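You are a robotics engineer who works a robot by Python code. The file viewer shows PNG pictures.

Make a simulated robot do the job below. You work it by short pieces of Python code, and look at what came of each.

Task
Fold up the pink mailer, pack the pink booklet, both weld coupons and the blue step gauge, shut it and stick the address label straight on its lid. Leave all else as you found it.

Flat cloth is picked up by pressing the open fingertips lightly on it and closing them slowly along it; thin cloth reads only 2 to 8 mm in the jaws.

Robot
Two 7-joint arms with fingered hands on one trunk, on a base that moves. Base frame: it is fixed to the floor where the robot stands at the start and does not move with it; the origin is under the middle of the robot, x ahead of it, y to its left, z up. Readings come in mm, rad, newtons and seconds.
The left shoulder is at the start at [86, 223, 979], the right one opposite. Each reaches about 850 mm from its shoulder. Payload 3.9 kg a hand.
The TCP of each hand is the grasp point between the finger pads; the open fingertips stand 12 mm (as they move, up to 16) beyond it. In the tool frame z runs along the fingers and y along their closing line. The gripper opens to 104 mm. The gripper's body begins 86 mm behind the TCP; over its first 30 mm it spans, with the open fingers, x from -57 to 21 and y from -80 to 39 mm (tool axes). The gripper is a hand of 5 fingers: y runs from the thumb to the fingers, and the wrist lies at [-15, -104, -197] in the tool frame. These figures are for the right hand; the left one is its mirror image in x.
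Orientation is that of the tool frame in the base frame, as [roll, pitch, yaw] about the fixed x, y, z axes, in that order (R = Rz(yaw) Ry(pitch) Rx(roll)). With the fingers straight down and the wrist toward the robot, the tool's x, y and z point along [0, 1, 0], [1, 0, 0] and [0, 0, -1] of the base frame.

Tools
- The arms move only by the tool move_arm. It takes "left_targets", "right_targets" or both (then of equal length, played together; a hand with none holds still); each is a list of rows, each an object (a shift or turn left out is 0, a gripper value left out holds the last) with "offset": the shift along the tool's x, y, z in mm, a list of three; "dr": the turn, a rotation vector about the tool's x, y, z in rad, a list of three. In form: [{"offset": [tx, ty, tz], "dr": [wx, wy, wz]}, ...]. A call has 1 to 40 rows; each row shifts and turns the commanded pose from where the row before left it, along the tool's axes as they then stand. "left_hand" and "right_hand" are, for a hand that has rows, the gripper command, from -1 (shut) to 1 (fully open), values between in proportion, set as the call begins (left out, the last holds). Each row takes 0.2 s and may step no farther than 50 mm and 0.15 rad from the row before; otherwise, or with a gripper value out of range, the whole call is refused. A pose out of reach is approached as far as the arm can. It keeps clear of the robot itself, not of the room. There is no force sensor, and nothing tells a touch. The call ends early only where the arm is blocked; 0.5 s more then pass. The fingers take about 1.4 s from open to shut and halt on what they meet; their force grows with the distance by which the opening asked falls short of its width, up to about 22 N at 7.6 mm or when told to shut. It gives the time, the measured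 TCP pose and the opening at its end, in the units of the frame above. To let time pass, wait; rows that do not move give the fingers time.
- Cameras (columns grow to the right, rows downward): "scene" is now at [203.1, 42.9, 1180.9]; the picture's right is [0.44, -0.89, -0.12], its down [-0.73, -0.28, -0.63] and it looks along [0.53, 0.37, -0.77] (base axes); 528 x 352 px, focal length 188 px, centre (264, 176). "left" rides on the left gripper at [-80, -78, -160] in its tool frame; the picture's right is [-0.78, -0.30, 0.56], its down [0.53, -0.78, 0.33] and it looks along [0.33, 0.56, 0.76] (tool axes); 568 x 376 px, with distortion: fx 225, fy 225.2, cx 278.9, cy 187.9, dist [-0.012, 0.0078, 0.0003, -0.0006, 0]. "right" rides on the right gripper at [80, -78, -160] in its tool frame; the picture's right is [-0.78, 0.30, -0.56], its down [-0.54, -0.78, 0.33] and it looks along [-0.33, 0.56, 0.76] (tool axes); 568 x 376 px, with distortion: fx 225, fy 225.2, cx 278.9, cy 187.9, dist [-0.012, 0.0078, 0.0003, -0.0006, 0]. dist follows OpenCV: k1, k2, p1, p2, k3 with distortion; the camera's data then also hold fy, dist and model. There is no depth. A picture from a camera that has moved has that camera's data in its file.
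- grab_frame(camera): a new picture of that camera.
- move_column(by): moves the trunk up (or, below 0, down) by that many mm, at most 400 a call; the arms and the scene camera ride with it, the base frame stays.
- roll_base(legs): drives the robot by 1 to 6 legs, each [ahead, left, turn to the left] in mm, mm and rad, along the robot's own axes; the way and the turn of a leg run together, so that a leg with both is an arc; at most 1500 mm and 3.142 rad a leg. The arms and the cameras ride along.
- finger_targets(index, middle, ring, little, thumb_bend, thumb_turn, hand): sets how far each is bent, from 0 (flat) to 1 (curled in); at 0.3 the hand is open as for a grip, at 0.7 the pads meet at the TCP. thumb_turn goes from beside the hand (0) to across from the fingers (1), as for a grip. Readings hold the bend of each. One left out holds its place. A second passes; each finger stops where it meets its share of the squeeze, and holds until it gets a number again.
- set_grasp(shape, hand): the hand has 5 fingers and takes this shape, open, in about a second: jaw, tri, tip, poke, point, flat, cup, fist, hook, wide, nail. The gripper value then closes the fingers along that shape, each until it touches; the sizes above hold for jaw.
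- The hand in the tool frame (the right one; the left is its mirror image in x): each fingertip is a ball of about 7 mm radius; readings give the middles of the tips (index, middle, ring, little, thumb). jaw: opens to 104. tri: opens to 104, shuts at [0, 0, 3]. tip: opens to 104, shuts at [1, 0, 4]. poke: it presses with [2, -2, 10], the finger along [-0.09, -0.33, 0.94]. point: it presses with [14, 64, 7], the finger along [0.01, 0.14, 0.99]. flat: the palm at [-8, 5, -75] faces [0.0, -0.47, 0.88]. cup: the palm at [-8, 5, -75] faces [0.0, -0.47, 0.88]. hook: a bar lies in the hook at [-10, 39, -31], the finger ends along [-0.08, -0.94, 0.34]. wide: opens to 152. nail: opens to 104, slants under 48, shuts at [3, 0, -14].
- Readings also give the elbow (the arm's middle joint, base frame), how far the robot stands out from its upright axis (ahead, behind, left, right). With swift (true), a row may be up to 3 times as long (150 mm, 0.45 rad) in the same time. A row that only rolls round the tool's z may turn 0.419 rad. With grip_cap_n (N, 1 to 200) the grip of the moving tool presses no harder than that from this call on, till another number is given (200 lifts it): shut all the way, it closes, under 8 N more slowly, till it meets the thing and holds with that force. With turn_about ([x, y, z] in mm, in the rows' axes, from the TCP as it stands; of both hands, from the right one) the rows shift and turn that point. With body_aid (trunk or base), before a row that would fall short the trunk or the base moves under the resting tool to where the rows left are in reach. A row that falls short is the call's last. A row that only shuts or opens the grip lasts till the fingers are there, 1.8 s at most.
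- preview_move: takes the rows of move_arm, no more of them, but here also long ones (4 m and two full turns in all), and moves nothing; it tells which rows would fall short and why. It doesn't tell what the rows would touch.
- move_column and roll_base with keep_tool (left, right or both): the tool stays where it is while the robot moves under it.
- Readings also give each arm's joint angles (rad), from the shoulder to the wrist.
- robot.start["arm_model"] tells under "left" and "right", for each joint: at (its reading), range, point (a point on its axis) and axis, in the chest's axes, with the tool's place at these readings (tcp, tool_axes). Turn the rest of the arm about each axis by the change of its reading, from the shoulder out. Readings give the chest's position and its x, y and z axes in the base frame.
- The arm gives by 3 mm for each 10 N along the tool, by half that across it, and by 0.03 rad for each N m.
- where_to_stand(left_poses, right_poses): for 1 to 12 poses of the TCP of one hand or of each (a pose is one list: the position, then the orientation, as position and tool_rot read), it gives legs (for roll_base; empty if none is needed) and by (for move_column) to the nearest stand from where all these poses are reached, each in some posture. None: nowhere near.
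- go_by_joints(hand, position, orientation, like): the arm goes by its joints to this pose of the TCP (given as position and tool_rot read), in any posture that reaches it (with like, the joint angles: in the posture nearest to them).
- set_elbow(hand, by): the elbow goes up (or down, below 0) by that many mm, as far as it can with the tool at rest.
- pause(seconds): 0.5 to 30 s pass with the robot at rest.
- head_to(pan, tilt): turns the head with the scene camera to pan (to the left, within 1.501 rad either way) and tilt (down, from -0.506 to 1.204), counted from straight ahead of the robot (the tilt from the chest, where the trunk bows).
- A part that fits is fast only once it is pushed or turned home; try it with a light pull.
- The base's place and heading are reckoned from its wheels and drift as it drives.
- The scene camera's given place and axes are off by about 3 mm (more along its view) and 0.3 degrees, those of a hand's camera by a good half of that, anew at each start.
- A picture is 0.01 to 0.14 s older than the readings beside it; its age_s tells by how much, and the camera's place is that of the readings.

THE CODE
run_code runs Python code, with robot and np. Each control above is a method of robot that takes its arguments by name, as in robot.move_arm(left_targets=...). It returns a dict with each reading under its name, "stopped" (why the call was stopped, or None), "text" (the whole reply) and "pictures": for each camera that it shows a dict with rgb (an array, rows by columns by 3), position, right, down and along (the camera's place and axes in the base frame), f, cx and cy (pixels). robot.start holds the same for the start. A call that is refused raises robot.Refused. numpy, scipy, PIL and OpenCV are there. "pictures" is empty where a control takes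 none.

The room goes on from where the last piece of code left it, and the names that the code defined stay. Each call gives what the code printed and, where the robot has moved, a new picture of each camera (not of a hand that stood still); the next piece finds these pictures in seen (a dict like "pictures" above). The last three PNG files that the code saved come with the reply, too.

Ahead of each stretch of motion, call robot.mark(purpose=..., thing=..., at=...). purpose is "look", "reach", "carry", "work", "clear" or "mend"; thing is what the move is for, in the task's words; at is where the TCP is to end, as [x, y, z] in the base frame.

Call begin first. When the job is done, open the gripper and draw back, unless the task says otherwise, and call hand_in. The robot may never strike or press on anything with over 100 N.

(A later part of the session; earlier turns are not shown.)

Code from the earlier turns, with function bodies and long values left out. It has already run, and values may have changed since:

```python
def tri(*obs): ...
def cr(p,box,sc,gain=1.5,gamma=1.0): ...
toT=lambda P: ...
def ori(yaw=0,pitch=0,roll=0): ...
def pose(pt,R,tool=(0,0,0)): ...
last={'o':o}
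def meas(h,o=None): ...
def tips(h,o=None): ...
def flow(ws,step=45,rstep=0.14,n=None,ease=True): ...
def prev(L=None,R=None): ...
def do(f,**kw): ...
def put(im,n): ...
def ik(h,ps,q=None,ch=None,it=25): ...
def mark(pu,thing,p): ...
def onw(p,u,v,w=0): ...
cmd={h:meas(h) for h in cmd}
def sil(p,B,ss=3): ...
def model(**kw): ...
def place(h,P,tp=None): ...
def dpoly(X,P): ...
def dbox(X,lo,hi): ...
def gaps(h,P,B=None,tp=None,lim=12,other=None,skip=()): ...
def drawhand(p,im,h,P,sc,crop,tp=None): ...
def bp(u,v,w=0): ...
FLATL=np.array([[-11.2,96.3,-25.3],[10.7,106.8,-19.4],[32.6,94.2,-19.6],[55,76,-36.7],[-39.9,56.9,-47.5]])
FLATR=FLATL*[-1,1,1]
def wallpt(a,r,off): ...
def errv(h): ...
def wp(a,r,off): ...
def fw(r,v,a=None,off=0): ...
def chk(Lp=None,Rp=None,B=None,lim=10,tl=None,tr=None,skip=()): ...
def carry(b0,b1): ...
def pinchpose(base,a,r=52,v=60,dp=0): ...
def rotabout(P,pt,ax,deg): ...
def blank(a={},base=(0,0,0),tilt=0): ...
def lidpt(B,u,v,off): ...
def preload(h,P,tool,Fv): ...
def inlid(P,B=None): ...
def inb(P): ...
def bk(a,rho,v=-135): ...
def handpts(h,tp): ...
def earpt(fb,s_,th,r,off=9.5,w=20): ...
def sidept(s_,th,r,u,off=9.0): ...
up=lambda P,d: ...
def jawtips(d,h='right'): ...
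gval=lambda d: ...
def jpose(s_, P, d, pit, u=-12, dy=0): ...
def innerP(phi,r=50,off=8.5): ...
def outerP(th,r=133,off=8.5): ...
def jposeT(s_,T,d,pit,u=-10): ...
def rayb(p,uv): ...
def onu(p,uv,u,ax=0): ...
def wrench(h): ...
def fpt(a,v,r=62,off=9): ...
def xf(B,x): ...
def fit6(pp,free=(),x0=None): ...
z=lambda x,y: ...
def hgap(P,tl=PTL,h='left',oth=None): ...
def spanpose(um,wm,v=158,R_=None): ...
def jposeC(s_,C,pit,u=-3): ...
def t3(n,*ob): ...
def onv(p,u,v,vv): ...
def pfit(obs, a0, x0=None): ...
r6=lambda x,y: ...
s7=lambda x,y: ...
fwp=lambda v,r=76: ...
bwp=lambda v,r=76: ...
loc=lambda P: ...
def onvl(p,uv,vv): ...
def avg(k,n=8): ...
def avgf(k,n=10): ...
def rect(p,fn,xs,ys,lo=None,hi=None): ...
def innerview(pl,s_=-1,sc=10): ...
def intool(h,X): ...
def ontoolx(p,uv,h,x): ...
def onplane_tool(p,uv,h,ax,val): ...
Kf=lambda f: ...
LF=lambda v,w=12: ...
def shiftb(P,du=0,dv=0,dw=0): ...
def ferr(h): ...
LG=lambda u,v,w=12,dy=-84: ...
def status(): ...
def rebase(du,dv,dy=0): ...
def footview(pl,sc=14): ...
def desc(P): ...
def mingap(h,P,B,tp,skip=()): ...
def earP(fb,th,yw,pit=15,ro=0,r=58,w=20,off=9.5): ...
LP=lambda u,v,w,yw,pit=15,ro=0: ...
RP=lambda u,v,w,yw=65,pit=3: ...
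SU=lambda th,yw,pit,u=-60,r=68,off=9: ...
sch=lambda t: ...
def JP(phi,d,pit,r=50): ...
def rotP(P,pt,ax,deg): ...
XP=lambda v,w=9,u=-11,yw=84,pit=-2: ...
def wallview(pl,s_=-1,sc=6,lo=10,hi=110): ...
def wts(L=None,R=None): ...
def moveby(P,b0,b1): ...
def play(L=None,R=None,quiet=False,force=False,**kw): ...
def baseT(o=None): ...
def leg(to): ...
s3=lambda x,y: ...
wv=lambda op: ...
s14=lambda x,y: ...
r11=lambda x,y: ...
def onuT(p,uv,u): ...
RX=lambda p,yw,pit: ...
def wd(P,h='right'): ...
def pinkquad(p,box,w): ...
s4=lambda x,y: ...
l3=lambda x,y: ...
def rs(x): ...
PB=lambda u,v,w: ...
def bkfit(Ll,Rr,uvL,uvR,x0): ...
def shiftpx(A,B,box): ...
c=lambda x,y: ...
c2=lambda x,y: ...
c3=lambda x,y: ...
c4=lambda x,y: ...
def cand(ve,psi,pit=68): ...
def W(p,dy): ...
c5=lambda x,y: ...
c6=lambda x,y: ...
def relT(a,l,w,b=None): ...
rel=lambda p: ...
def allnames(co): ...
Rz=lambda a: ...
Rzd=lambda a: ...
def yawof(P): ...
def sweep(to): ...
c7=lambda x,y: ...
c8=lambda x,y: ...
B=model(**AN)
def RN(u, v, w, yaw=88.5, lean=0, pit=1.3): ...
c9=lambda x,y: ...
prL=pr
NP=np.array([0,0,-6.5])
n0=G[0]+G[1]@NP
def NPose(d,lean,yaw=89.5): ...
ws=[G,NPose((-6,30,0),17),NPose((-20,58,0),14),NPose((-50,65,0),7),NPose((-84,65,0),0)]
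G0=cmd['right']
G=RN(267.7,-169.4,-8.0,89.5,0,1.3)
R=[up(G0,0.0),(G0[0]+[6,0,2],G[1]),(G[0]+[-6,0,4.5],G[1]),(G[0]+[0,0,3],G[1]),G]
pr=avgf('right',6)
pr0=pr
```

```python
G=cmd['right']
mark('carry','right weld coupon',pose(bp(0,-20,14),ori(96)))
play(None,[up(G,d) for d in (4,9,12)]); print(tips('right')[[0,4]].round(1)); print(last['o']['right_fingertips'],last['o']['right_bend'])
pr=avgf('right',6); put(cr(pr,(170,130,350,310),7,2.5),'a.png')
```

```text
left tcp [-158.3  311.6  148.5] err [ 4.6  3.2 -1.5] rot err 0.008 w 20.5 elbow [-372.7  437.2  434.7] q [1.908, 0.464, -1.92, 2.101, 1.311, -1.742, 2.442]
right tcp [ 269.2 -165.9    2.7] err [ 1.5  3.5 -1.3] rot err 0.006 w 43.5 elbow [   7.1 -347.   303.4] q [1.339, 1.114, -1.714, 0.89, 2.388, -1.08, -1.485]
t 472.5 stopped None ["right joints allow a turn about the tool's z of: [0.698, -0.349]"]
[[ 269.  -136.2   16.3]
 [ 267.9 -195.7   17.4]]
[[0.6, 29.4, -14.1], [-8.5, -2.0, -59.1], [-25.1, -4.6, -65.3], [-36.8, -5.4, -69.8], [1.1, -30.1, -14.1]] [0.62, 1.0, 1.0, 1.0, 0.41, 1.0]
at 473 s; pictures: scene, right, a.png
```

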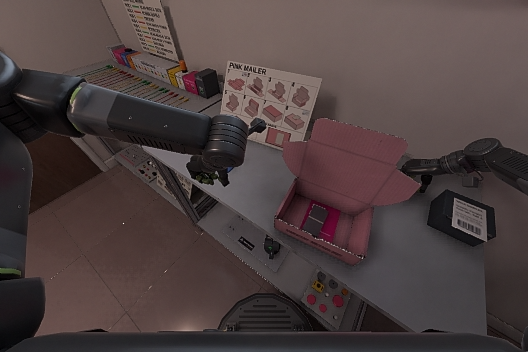

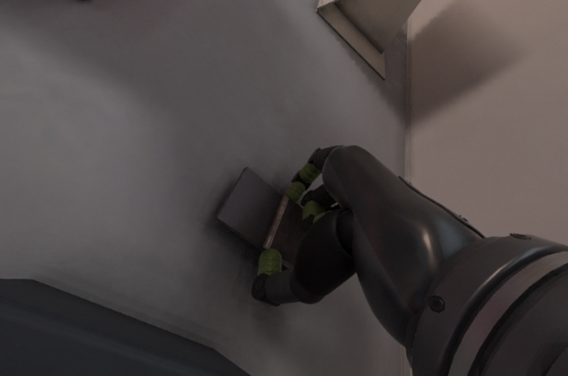

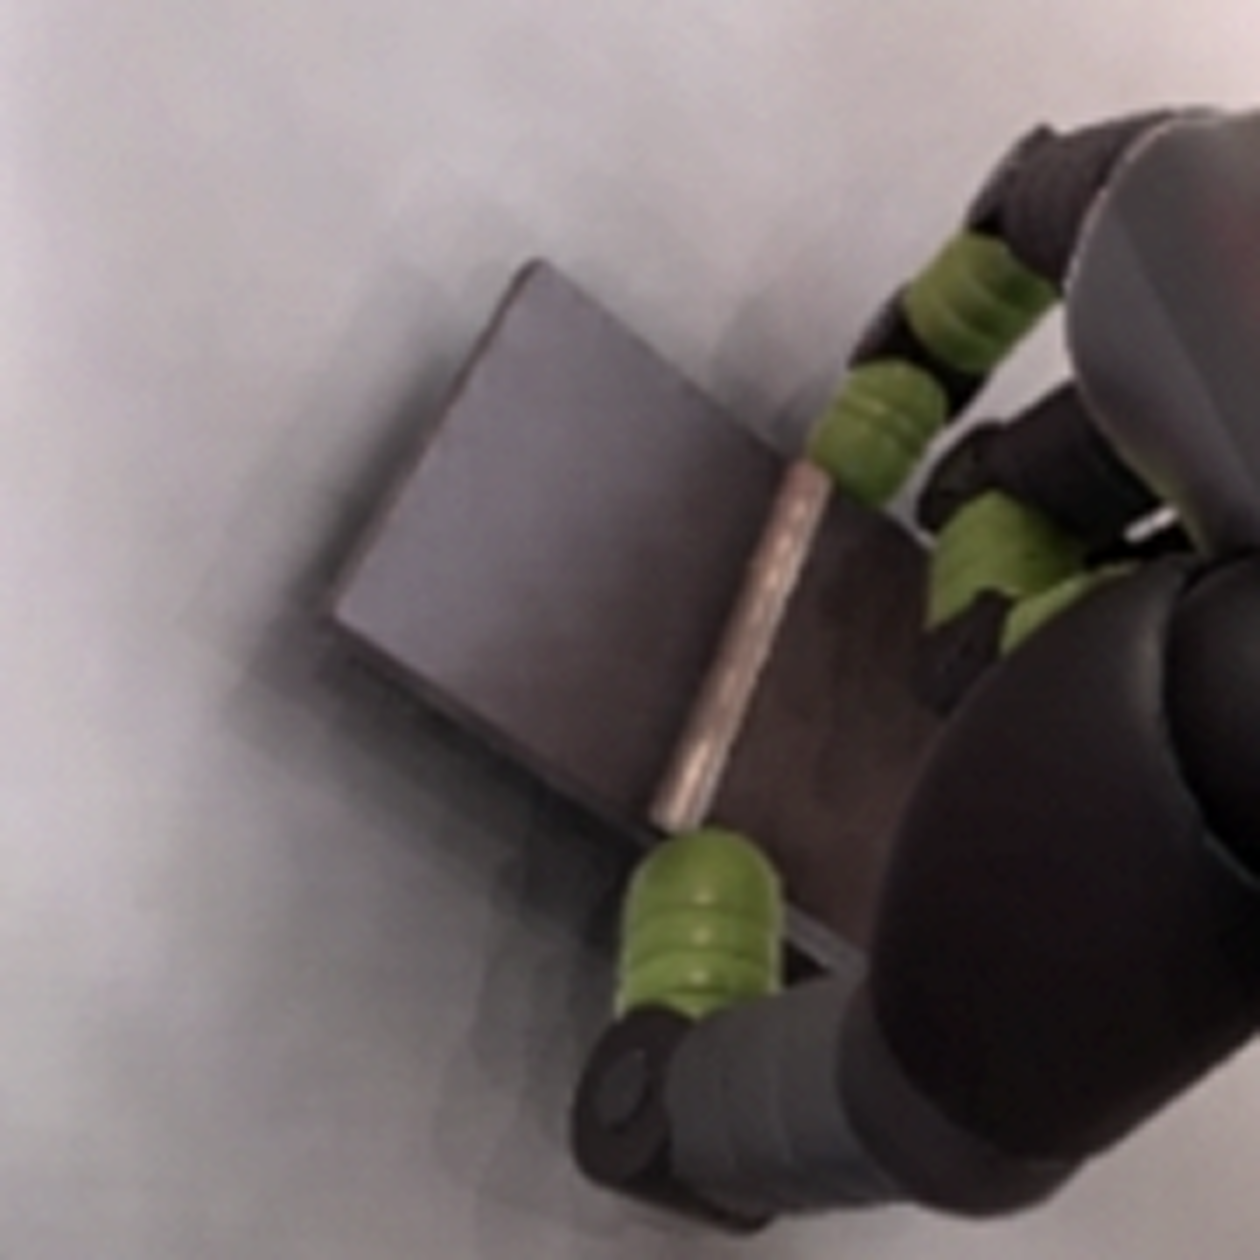

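```python
def intool(h,p,px,z):
    P,Rm=meas(h); a=onw(p,*px,0); b_=onw(p,*px,30)
    a=Rm.T@(a-P); b_=Rm.T@(b_-P); t=(z-a[2])/(b_[2]-a[2]); return a+t*(b_-a)
for nm,q in dict(FL=(540,258),FR=(335,610),b1=(810,470),b2=(677,818),e=(865,955)).items():
    print(nm,[intool('right',pr,c9(*q),z).round(1) for z in (-16,-12,-8,-4,0)])
for nm,q in dict(FL=(522,268),FR=(315,620)).items():
    print('before',nm,[onw(pr0,*c9(*q),w_).round(1) for w_ in (3.5,5.5)])
print([onw(pr,*c9(*q),w_).round(1) for q in ((540,258),(335,610)) for w_ in (3.5,8,12,16)])
```

```text
FL [array([ 51.1,  27.2, -16. ]), array([ 50.3,  30.1, -12. ]), array([49.4, 33. , -8. ]), array([48.6, 36. , -4. ]), array([47.8, 38.9,  0. ])]
FR [array([ 52.9, -21. , -16. ]), array([ 52.1, -19.4, -12. ]), array([ 51.3, -17.8,  -8. ]), array([ 50.5, -16.2,  -4. ]), array([ 49.8, -14.6,   0. ])]
b1 [array([ 10.1,  24.1, -16. ]), array([  8.1,  26.9, -12. ]), array([ 6.1, 29.7, -8. ]), array([ 4.1, 32.6, -4. ]), array([ 2.2, 35.4,  0. ])]
b2 [array([ 11.2, -22.2, -16. ]), array([  9.2, -20.6, -12. ]), array([  7.3, -19.1,  -8. ]), array([  5.3, -17.5,  -4. ]), array([  3.4, -16. ,   0. ])]
e [array([-15.8, -25.2, -16. ]), array([-18.5, -23.7, -12. ]), array([-21.2, -22.2,  -8. ]), array([-23.9, -20.8,  -4. ]), array([-26.6, -19.3,   0. ])]
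before FL [array([ 217.8, -140.6,    3.5]), array([ 217.4, -141.9,    5.5])]
before FR [array([ 215.7, -188.6,    3.5]), array([ 215.3, -189.4,    5.5])]
[array([ 221.6, -127.4,    3.5]), array([ 220.7, -130.6,    8. ]), array([ 219.9, -133.4,   12. ]), array([ 219. , -136.2,   16. ]), array([ 219.3, -180.1,    3.5]), array([ 218.4, -181.8,    8. ]), array([ 217.6, -183.3,   12. ]), array([ 216.9, -184.8,   16. ])]
at 473 s; pictures: none, as the robot has not moved
```

```python
G=cmd['right']; pr1=pr
R=[(G[0]+np.array(d),G[1]) for d in ((-2,0,5),(-9,-1,12),(-20,-2,18),(-28,-3,21))]
play(None,R); print(tips('right')[[0,4]].round(1)); print(last['o']['right_fingertips'],last['o']['right_bend'])
pr=avgf('right',6); put(cr(pr,(170,130,350,310),7,2.5),'a.png')
```

```text
left tcp [-158.5  311.5  148.5] err [ 4.5  3.2 -1.5] rot err 0.008 w 20.5 elbow [-372.7  437.2  434.7] q [1.908, 0.464, -1.922, 2.1, 1.311, -1.742, 2.44]
right tcp [ 241.3 -170.7   24.6] err [ 1.6  1.7 -0.4] rot err 0.005 w 43.5 elbow [ -10.4 -382.   320.9] q [1.391, 1.241, -1.717, 1.124, 2.307, -1.035, -1.368]
t 473.8 stopped None ["right joints allow a turn about the tool's z of: [0.698, -0.873]"]
[[ 241.  -141.    38.1]
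 [ 239.9 -200.5   39.4]]
[[0.6, 29.4, -14.1], [-8.5, -2.0, -59.1], [-25.1, -4.6, -65.3], [-36.8, -5.4, -69.8], [1.1, -30.1, -14.1]] [0.62, 1.0, 1.0, 1.0, 0.41, 1.0]
at 474 s; pictures: scene, right, a.png
```

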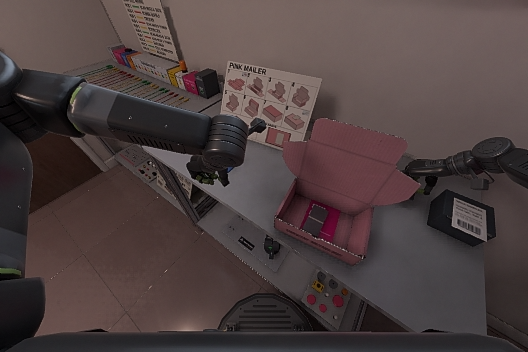

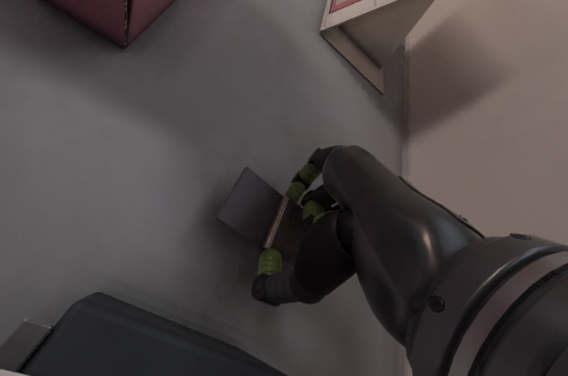

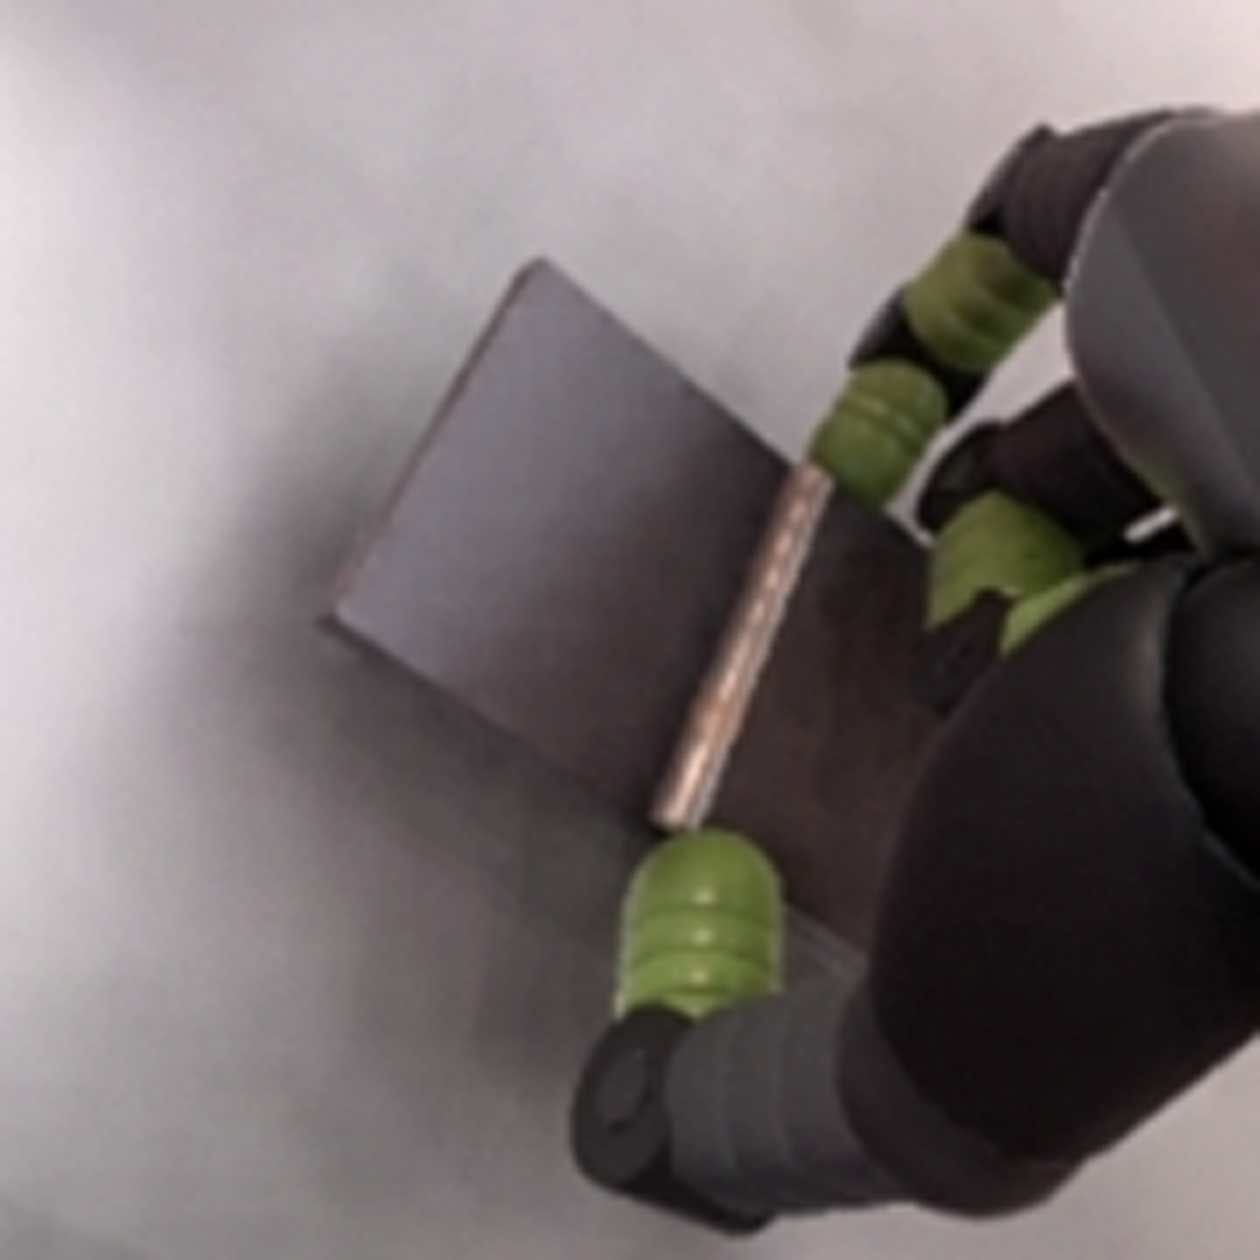

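```python
offR=np.array([-1.6,-1.7,0.4])
def WR(p,yw): return RN(*(np.array(p,float)+offR),yw,0,1.3)
ws=[cmd['right'],WR((205,-174,62),90),WR((150,-205,103),90),WR((70,-228,116),91),WR(bp(-4,-205,118),92),WR(bp(-14,-120,116),93),WR(bp(-6,-30,104),94),WR(bp(2,10,70),94),WR(bp(3.5,12,36),94)]
R=flow(ws,32); tr=np.array(last['o']['right_fingertips'])
print(len(R),[wd(p,'right') for p in R])
print([mingap('right',(p[0]-offR,p[1]),B,tr) for p in R])
print([inb(p[0]).round(0).tolist() for p in R[8:]])
r=ik('right',R); print(np.array([x[0] for x in r])[::4].round(2)); print(np.array([x[2][3] for x in r])[::4].round(0))
prev(None,R);
```

```text
22 [538, 517, 496, 477, 458, 437, 414, 390, 365, 335, 307, 289, 276, 268, 265, 268, 274, 283, 295, 310, 319, 324]
[(34, 'disp-t2'), (37, 'disp-t2'), (35, 'disp-t2'), (32, 'disp-t2'), (35, 'disp-t2'), (38, 'disp-t2'), (27, 'wR-i1'), (25, 'wR-i1'), (34, 'wR-i1'), (31, 'wR-l1'), (31, 'wR-l1'), (37, 'wR-palm'), (41, 'wR-palm'), (44, 'wR-palm'), (44, 'lid-palm'), (42, 'lid-palm'), (39, 'lid-palm'), (37, 'lid-palm'), (32, 'lid-palm'), (26, 'lid-palm'), (23, 'lid-palm'), (22, 'lid-palm')]
[[53.0, -260.0, 117.0], [26.0, -244.0, 118.0], [5.0, -224.0, 118.0], [-7.0, -203.0, 118.0], [-13.0, -178.0, 118.0], [-16.0, -149.0, 117.0], [-16.0, -121.0, 116.0], [-13.0, -93.0, 115.0], [-11.0, -65.0, 111.0], [-9.0, -39.0, 106.0], [-5.0, -14.0, 96.0], [-0.0, 7.0, 76.0], [1.0, 10.0, 51.0], [2.0, 10.0, 36.0]]
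[[ 1.3  1.3 -1.6  1.2  2.2 -1.1 -1.3]
 [ 1.3  1.6 -1.4  1.6  2.1 -1.1 -1.1]
 [ 1.3  1.9 -1.4  2.   2.1 -1.  -1.1]
 [ 1.2  1.9 -1.4  2.4  1.9 -0.9 -0.7]
 [ 1.1  1.4 -1.3  2.4  1.5 -0.9 -0.1]
 [ 1.   1.1 -1.3  2.2  1.2 -0.9  0. ]]
[[ -19. -402.  317.]
 [ -87. -470.  344.]
 [-169. -512.  373.]
 [-158. -508.  374.]
 [ -50. -438.  324.]
 [  -4. -363.  267.]]
every row is in reach
right fingertips at the last pose, as now bent (base frame): [[442.0, 197.0, 934.0], [463.0, 173.0, 979.0], [480.0, 177.0, 985.0], [491.0, 182.0, 990.0], [467.0, 143.0, 935.0]]
at 474 s; pictures: scene
```

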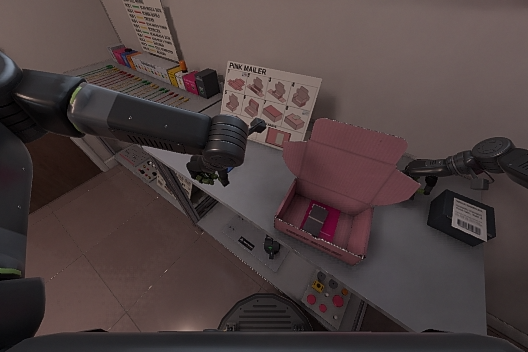

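```python
mark('carry','right weld coupon',pose(bp(3.5,12,11),ori(94)))
play(None,R); print([inb(t).round(1) for t in tips('right')[[0,4]]]); print(last['o']['right_fingertips'],last['o']['right_bend'])
pr=avgf('right',6); put(cr(pr,(150,110,370,330),6,2.2),'a.png')
```

```text
left tcp [-158.4  311.6  148.5] err [ 4.5  3.3 -1.5] rot err 0.009 w 20.5 elbow [-371.3  436.6  439.8] q [1.895, 0.457, -1.929, 2.094, 1.3, -1.737, 2.447]
right tcp [-34.1  39.6  40.2] err [-1.2  1.2  3.8] rot err 0.006 w 43.5 elbow [   5.5 -353.1  314.6] q [1.354, 1.126, -1.717, 2.183, 1.237, -0.726, 0.086]
t 478.7 stopped None ["right joints allow a turn about the tool's z of: [2.443, -3.316]"]
[array([-0.7, 41.2, 53.5]), array([ -2.2, -17.4,  54.5])]
[[2.5, 29.0, -14.0], [-8.5, -2.0, -59.1], [-25.7, -3.9, -65.3], [-36.8, -5.4, -69.8], [1.8, -29.6, -13.5]] [0.63, 1.0, 1.0, 1.0, 0.4, 1.0]
at 479 s; pictures: scene, right, a.png
```

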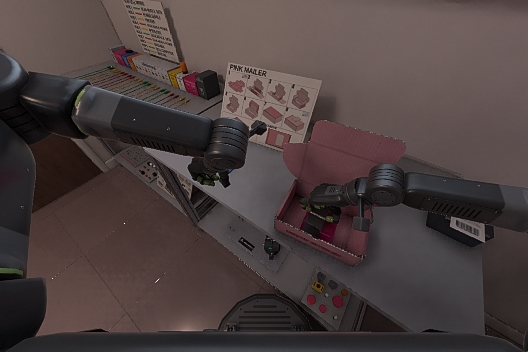

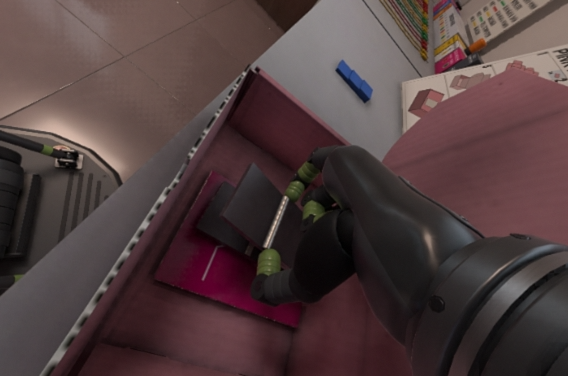

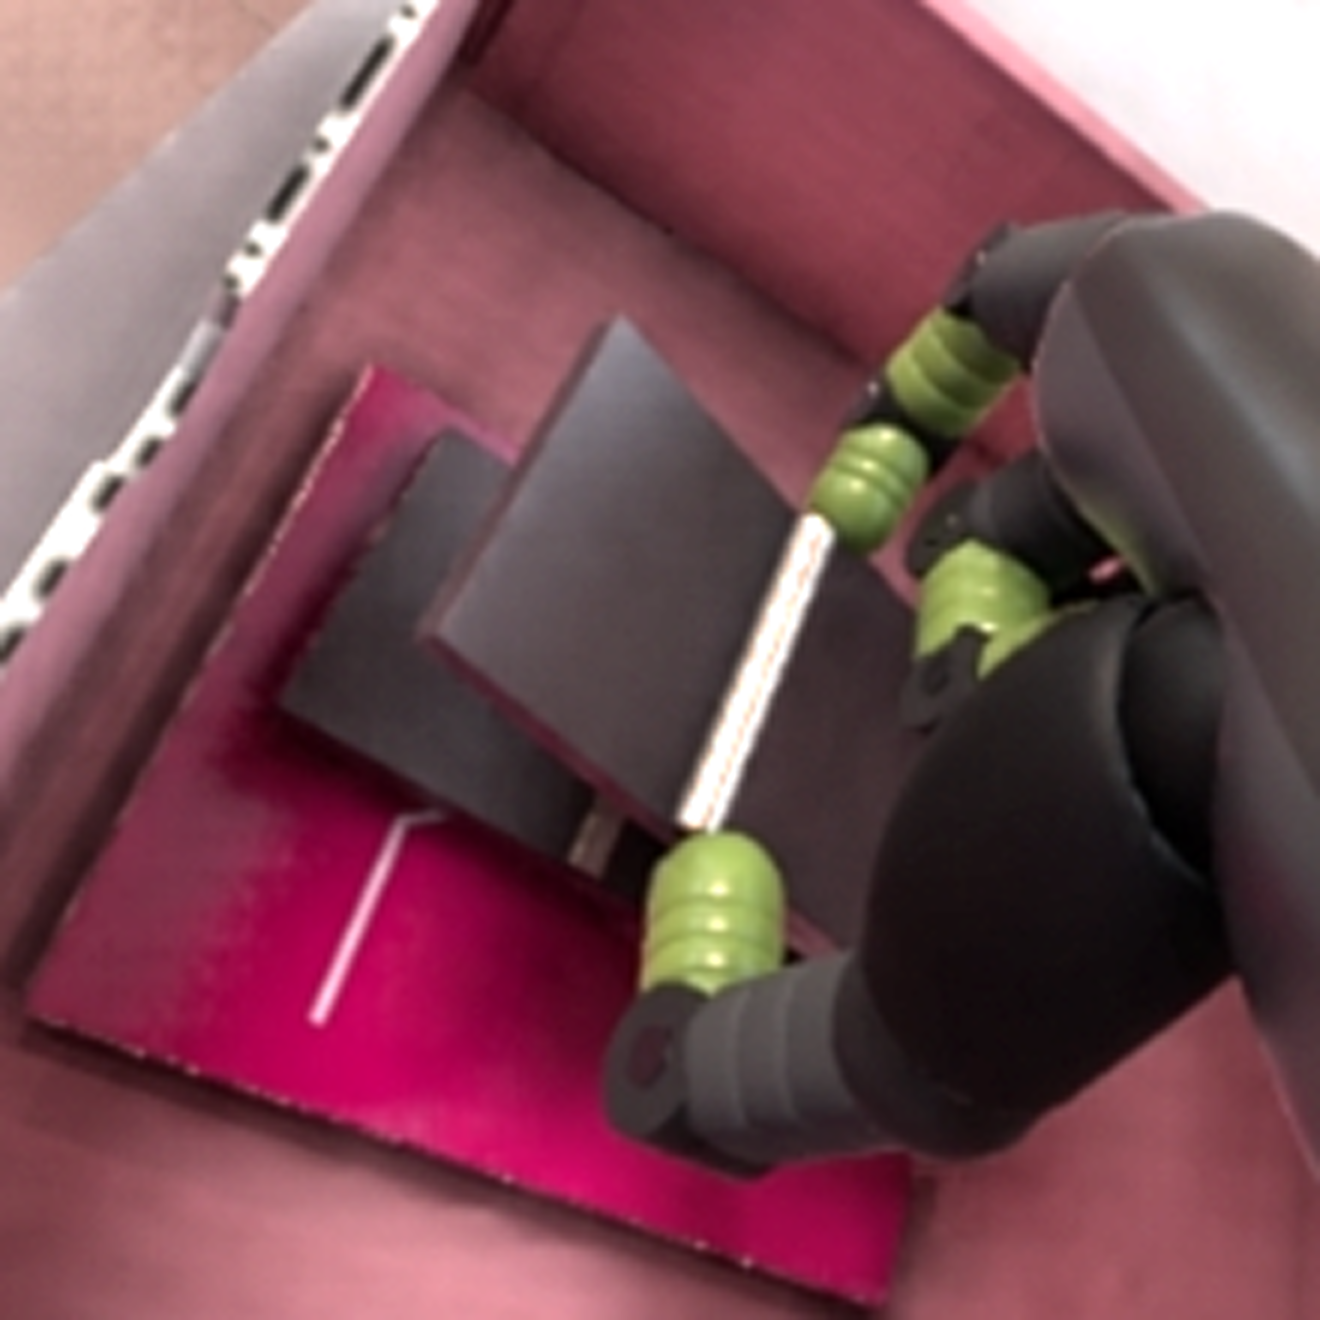

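```python
c10=lambda x,y:(150+x/6-0.5,110+y/6-0.5)
for nm,(x_,y_,w_) in dict(c1FL=(445,432,16),c1FR=(283,705,16),bead=(588,868,17),kFL=(372,365,10),kFR=(28,1015,10),kBR=(883,1300,10),floorFL=(468,85,1)).items():
    print(nm,inb(onw(pr,*c10(x_,y_),w_)).round(1))
for nm,q in dict(FL=(622,315),FR=(440,635),b1=(820,522),b2=(700,822)).items():
    print(nm,[intool('right',pr,c10(*q),z).round(1) for z in (-28,-24,-20,-16)])
print(inb(meas('right')[0]))
```

```text
c1FL [-52.5  41.6  16. ]
c1FR [-54.9  -6.6  16. ]
bead [-5.5 -8.8 17. ]
kFL [-66.4  48.5  10. ]
kFR [-63.5 -50.9  10. ]
kBR [ 68.8 -47.   10. ]
floorFL [-75.7 114.5   1. ]
FL [array([ 49.7,  26.6, -28. ]), array([ 48.8,  29.7, -24. ]), array([ 47.9,  32.8, -20. ]), array([ 46.9,  36. , -16. ])]
FR [array([ 51.7, -22. , -28. ]), array([ 50.8, -20.3, -24. ]), array([ 49.9, -18.7, -20. ]), array([ 49., -17., -16.])]
b1 [array([ 14. ,  17.5, -28. ]), array([ 12. ,  20.4, -24. ]), array([ 10. ,  23.2, -20. ]), array([  8. ,  26.1, -16. ])]
b2 [array([ 15.8, -25.8, -28. ]), array([ 13.9, -24.2, -24. ]), array([ 11.9, -22.7, -20. ]), array([ 10. , -21.2, -16. ])]
[ 0.6 11.8 40.2]
at 479 s; pictures: none, as the robot has not moved
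```

```python
offR=np.array([1.2,-1.2,-3.6])
G=WR(bp(0,15,11.0),94.5)
play(None,flow([cmd['right'],up(G,10),G],8)); print([inb(t).round(1) for t in tips('right')[[0,4]]])
pr=avgf('right',6); put(cr(pr,(150,110,370,330),6,2.2),'a.png')
```

```text
left tcp [-158.8  311.7  148.5] err [ 4.2  3.3 -1.5] rot err 0.009 w 20.5 elbow [-371.3  436.6  439.8] q [1.895, 0.457, -1.929, 2.094, 1.299, -1.737, 2.447]
right tcp [-33.   43.9  10.9] err [0.9 2.4 3.5] rot err 0.005 w 43.4 elbow [   9.1 -345.4  300.4] q [1.288, 1.096, -1.733, 2.136, 1.169, -0.667, 0.082]
t 480.1 stopped None ["right joints allow a turn about the tool's z of: [2.443, -3.316]"]
[array([ 0.7, 45. , 25. ]), array([  0.7, -14.4,  23.9])]
at 480 s; pictures: scene, right, a.png
```

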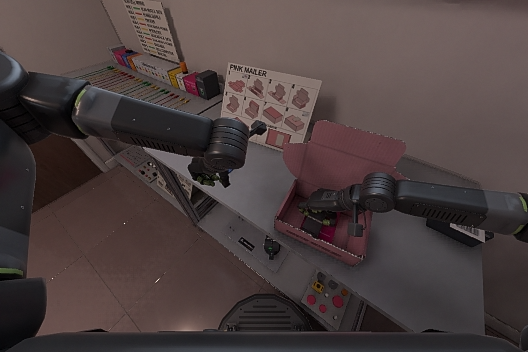

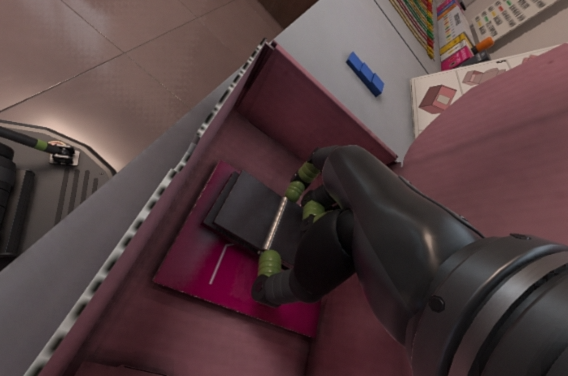

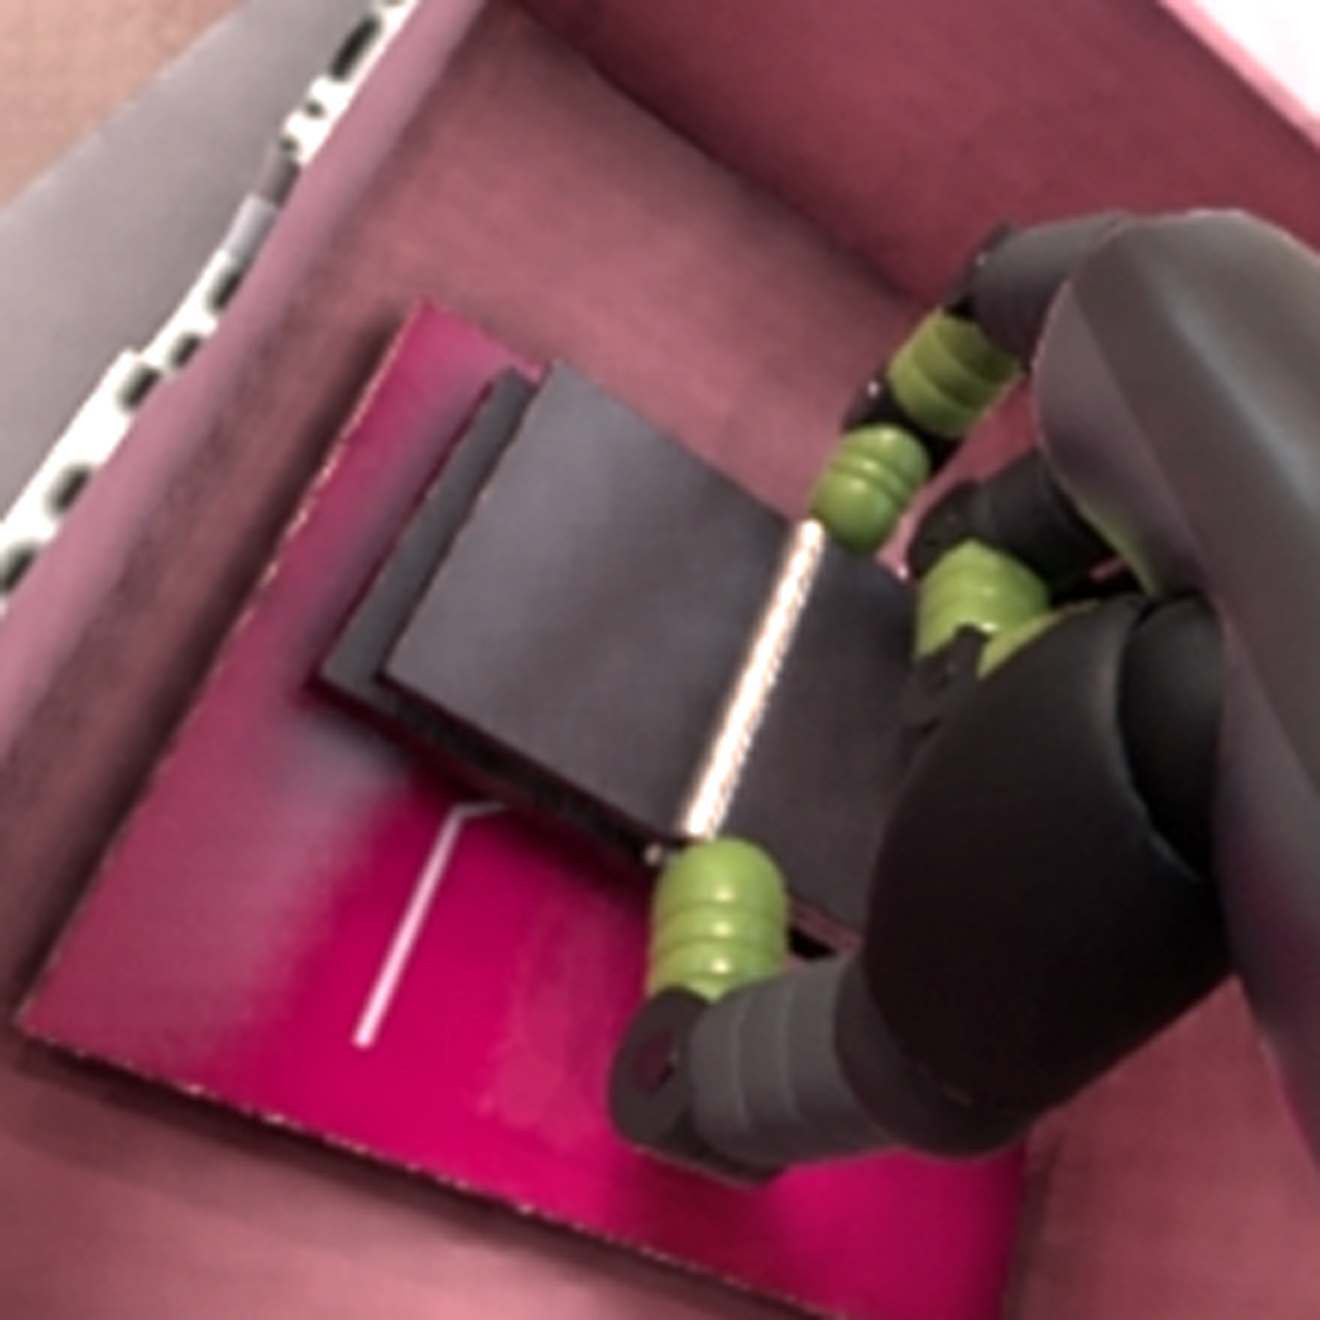

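```python
pl=avgf('left',8); pr=avgf('right',6)
put(cr(pl,(345,70,440,155),11,2),'a.png'); put(cr(pr,(335,42,395,105),15,1.6),'b.png')
print(FLATR,FLATL)
```

```text
[[ 11.2  96.3 -25.3]
 [-10.7 106.8 -19.4]
 [-32.6  94.2 -19.6]
 [-55.   76.  -36.7]
 [ 39.9  56.9 -47.5]] [[-11.2  96.3 -25.3]
 [ 10.7 106.8 -19.4]
 [ 32.6  94.2 -19.6]
 [ 55.   76.  -36.7]
 [-39.9  56.9 -47.5]]
at 480 s; pictures: a.png, b.png
```

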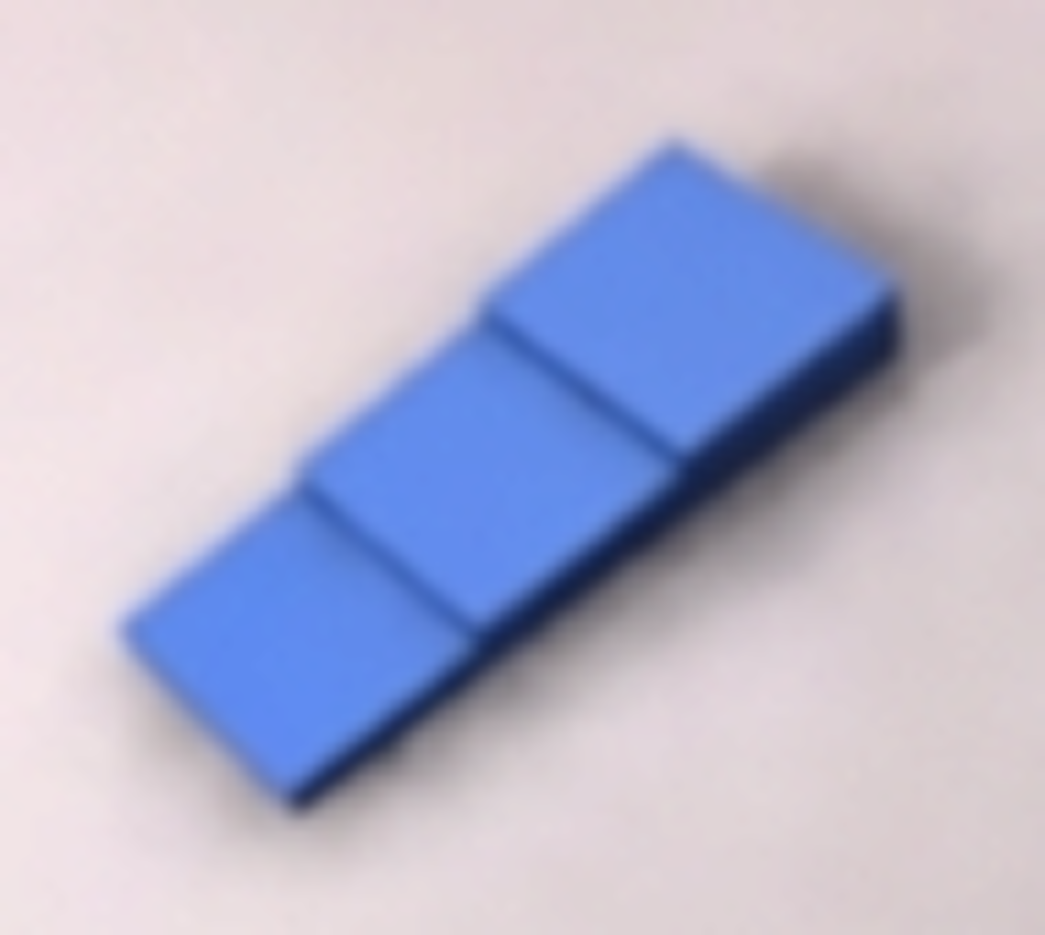

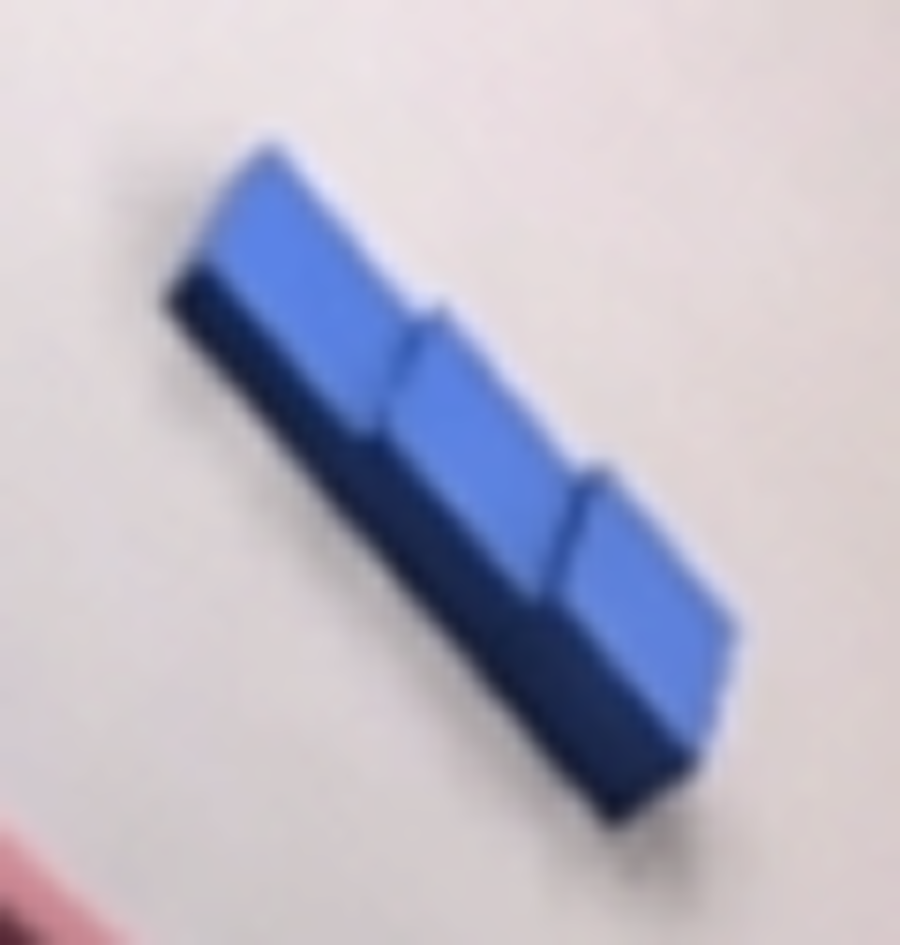

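```python
ca=lambda x,y:(345+x/11-0.5,70+y/11-0.5); cb=lambda x,y:(335+x/15-0.5,42+y/15-0.5)
def T3(*ob):
    r=tri(*ob); r=r[0] if isinstance(r,tuple) else r
    return toT(r)
for nm,a_,b_ in (('nearL',(118,630),(272,142)),('nearR',(288,797),(200,258)),('nearRb',(297,815),(165,300)),('farL',(675,138),(740,625)),('farR',(897,285),(703,750)),('farRb',(903,345),(612,830)),('midR',(680,460),(555,595)),('lowR',(478,632),(385,425))):
    print(nm,T3((pl,*ca(*a_)),(pr,*cb(*b_))).round(1))
```

```text
nearL [-32.1 451.2   5.8]
nearR [-33.5 412.2   5.2]
nearRb [-32.9 413.   -1.1]
farL [ 56.7 449.   12.1]
farR [ 54.2 409.3  13.3]
farRb [ 56.2 411.2  -1.7]
midR [ 26.  410.7  11.3]
lowR [ -3.8 411.1   9.1]
at 480 s; pictures: none, as the robot has not moved
```

```python
offL=np.array([-4.0,-3.0,2.0])
GL=pose(np.array([21,430.3,11])+offL,ori(88.5))
G=cmd['right']
Rw=[G,up(G,25),WR(bp(-6,8,85),94),WR(bp(-14,-40,125),90),WR(bp(-25,-150,150),80),WR(bp(-20,-265,175),65)]
R=[up(G,-0.7),up(G,0.5)]+flow(Rw,40)
L=flow([cmd['left'],pose((-60,395,100),ori(87)),pose(GL[0]+[-6,-2,35],GL[1]),GL],46,n=len(R)-2); L=[cmd['left']]*2+L
print(len(R),[wd(p,'right') for p in R],[wd(p,'left') for p in L])
tr=np.array([[0,36,-8],[-8.7,-2.8,-47.1],[-24.1,-6.9,-56.0],[-36.5,-8.9,-61.5],[0,-37,-8]])
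print([mingap('right',p,B,tr) for p in R[3:]])
r=ik('left',L); print(np.array([x[0] for x in r])[::4].round(2), r[-1][2][3].round(0))
prev(L,R);
```

```text
14 [341, 341, 333, 318, 302, 282, 266, 253, 244, 239, 239, 246, 258, 265] [346, 346, 359, 380, 402, 424, 446, 469, 492, 519, 543, 560, 570, 574]
[(29, 'lid-palm'), (35, 'lid-palm'), (40, 'lid-palm'), (44, 'lid-palm'), (47, 'lid-palm'), (51, 'lid-palm'), (56, 'wR-l1'), (57, 'wR-l1'), (63, 'wR-l1'), (78, 'wR-r1'), (86, 'wR-m1')]
[[ 1.9  0.5 -1.9  2.1  1.3 -1.7  2.5]
 [ 1.9  0.5 -2.   1.9  1.2 -1.7  2.3]
 [ 1.6  0.4 -1.9  1.5  1.1 -1.6  2.1]
 [ 1.4  0.2 -1.8  1.   0.9 -1.5  1.9]] [-289.  374.  287.]
every row is in reach
left fingertips at the last pose, as now bent (base frame): [[364.0, 568.0, 911.0], [362.0, 534.0, 928.0], [348.0, 530.0, 918.0], [339.0, 528.0, 927.0], [375.0, 535.0, 911.0]]
right fingertips at the last pose, as now bent (base frame): [[564.0, -57.0, 1069.0], [572.0, -87.0, 1114.0], [588.0, -91.0, 1120.0], [600.0, -93.0, 1125.0], [560.0, -116.0, 1068.0]]
at 480 s; pictures: scene
```

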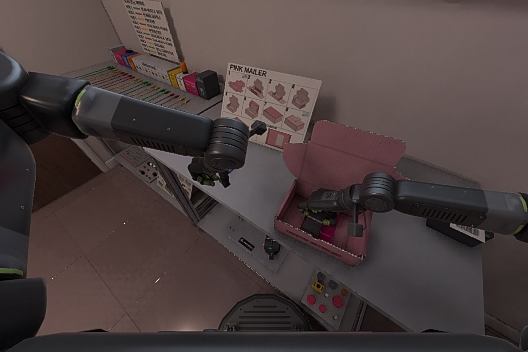

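```python
do('set_grasp',shape='tri',hand='left')
mark('reach','blue step gauge',GL)
play(L,R,left_hand=gval(76),right_hand=60/52-1,grip_cap_n=9); print(tips('left')[[0,1,4]].round(1))
pl=avgf('left',6); put(cr(pl,(220,130,400,310),7,2),'a.png')
S2=avgf('scene',6); put(cr(S2,(255,100,445,290),6,2),'b.png')
```

```text
left tcp [ 23.3 426.3  11.6] err [ 6.3 -1.  -1.4] rot err 0.007 w 61.4 elbow [-275.  364.  327.] q [1.508, 0.103, -2.023, 0.942, 1.145, -1.342, 1.963]
right tcp [ -19.8 -237.2  172. ] err [4.9 1.9 0.6] rot err 0.007 w 60.1 elbow [-279.4 -528.4  350.4] q [1.627, 2.211, -1.531, 2.386, 1.854, -1.066, -0.415]
t 485.7 stopped None ["left joints allow a turn about the tool's z of: [1.396, -0.524]", "right joints allow a turn about the tool's z of: [0.349, -2.094]"]
[[ 33.7 463.7   7.9]
 [ 15.2 464.4   8.1]
 [ 21.9 388.9   8.7]]
at 486 s; pictures: scene, right, left, a.png, b.png
```

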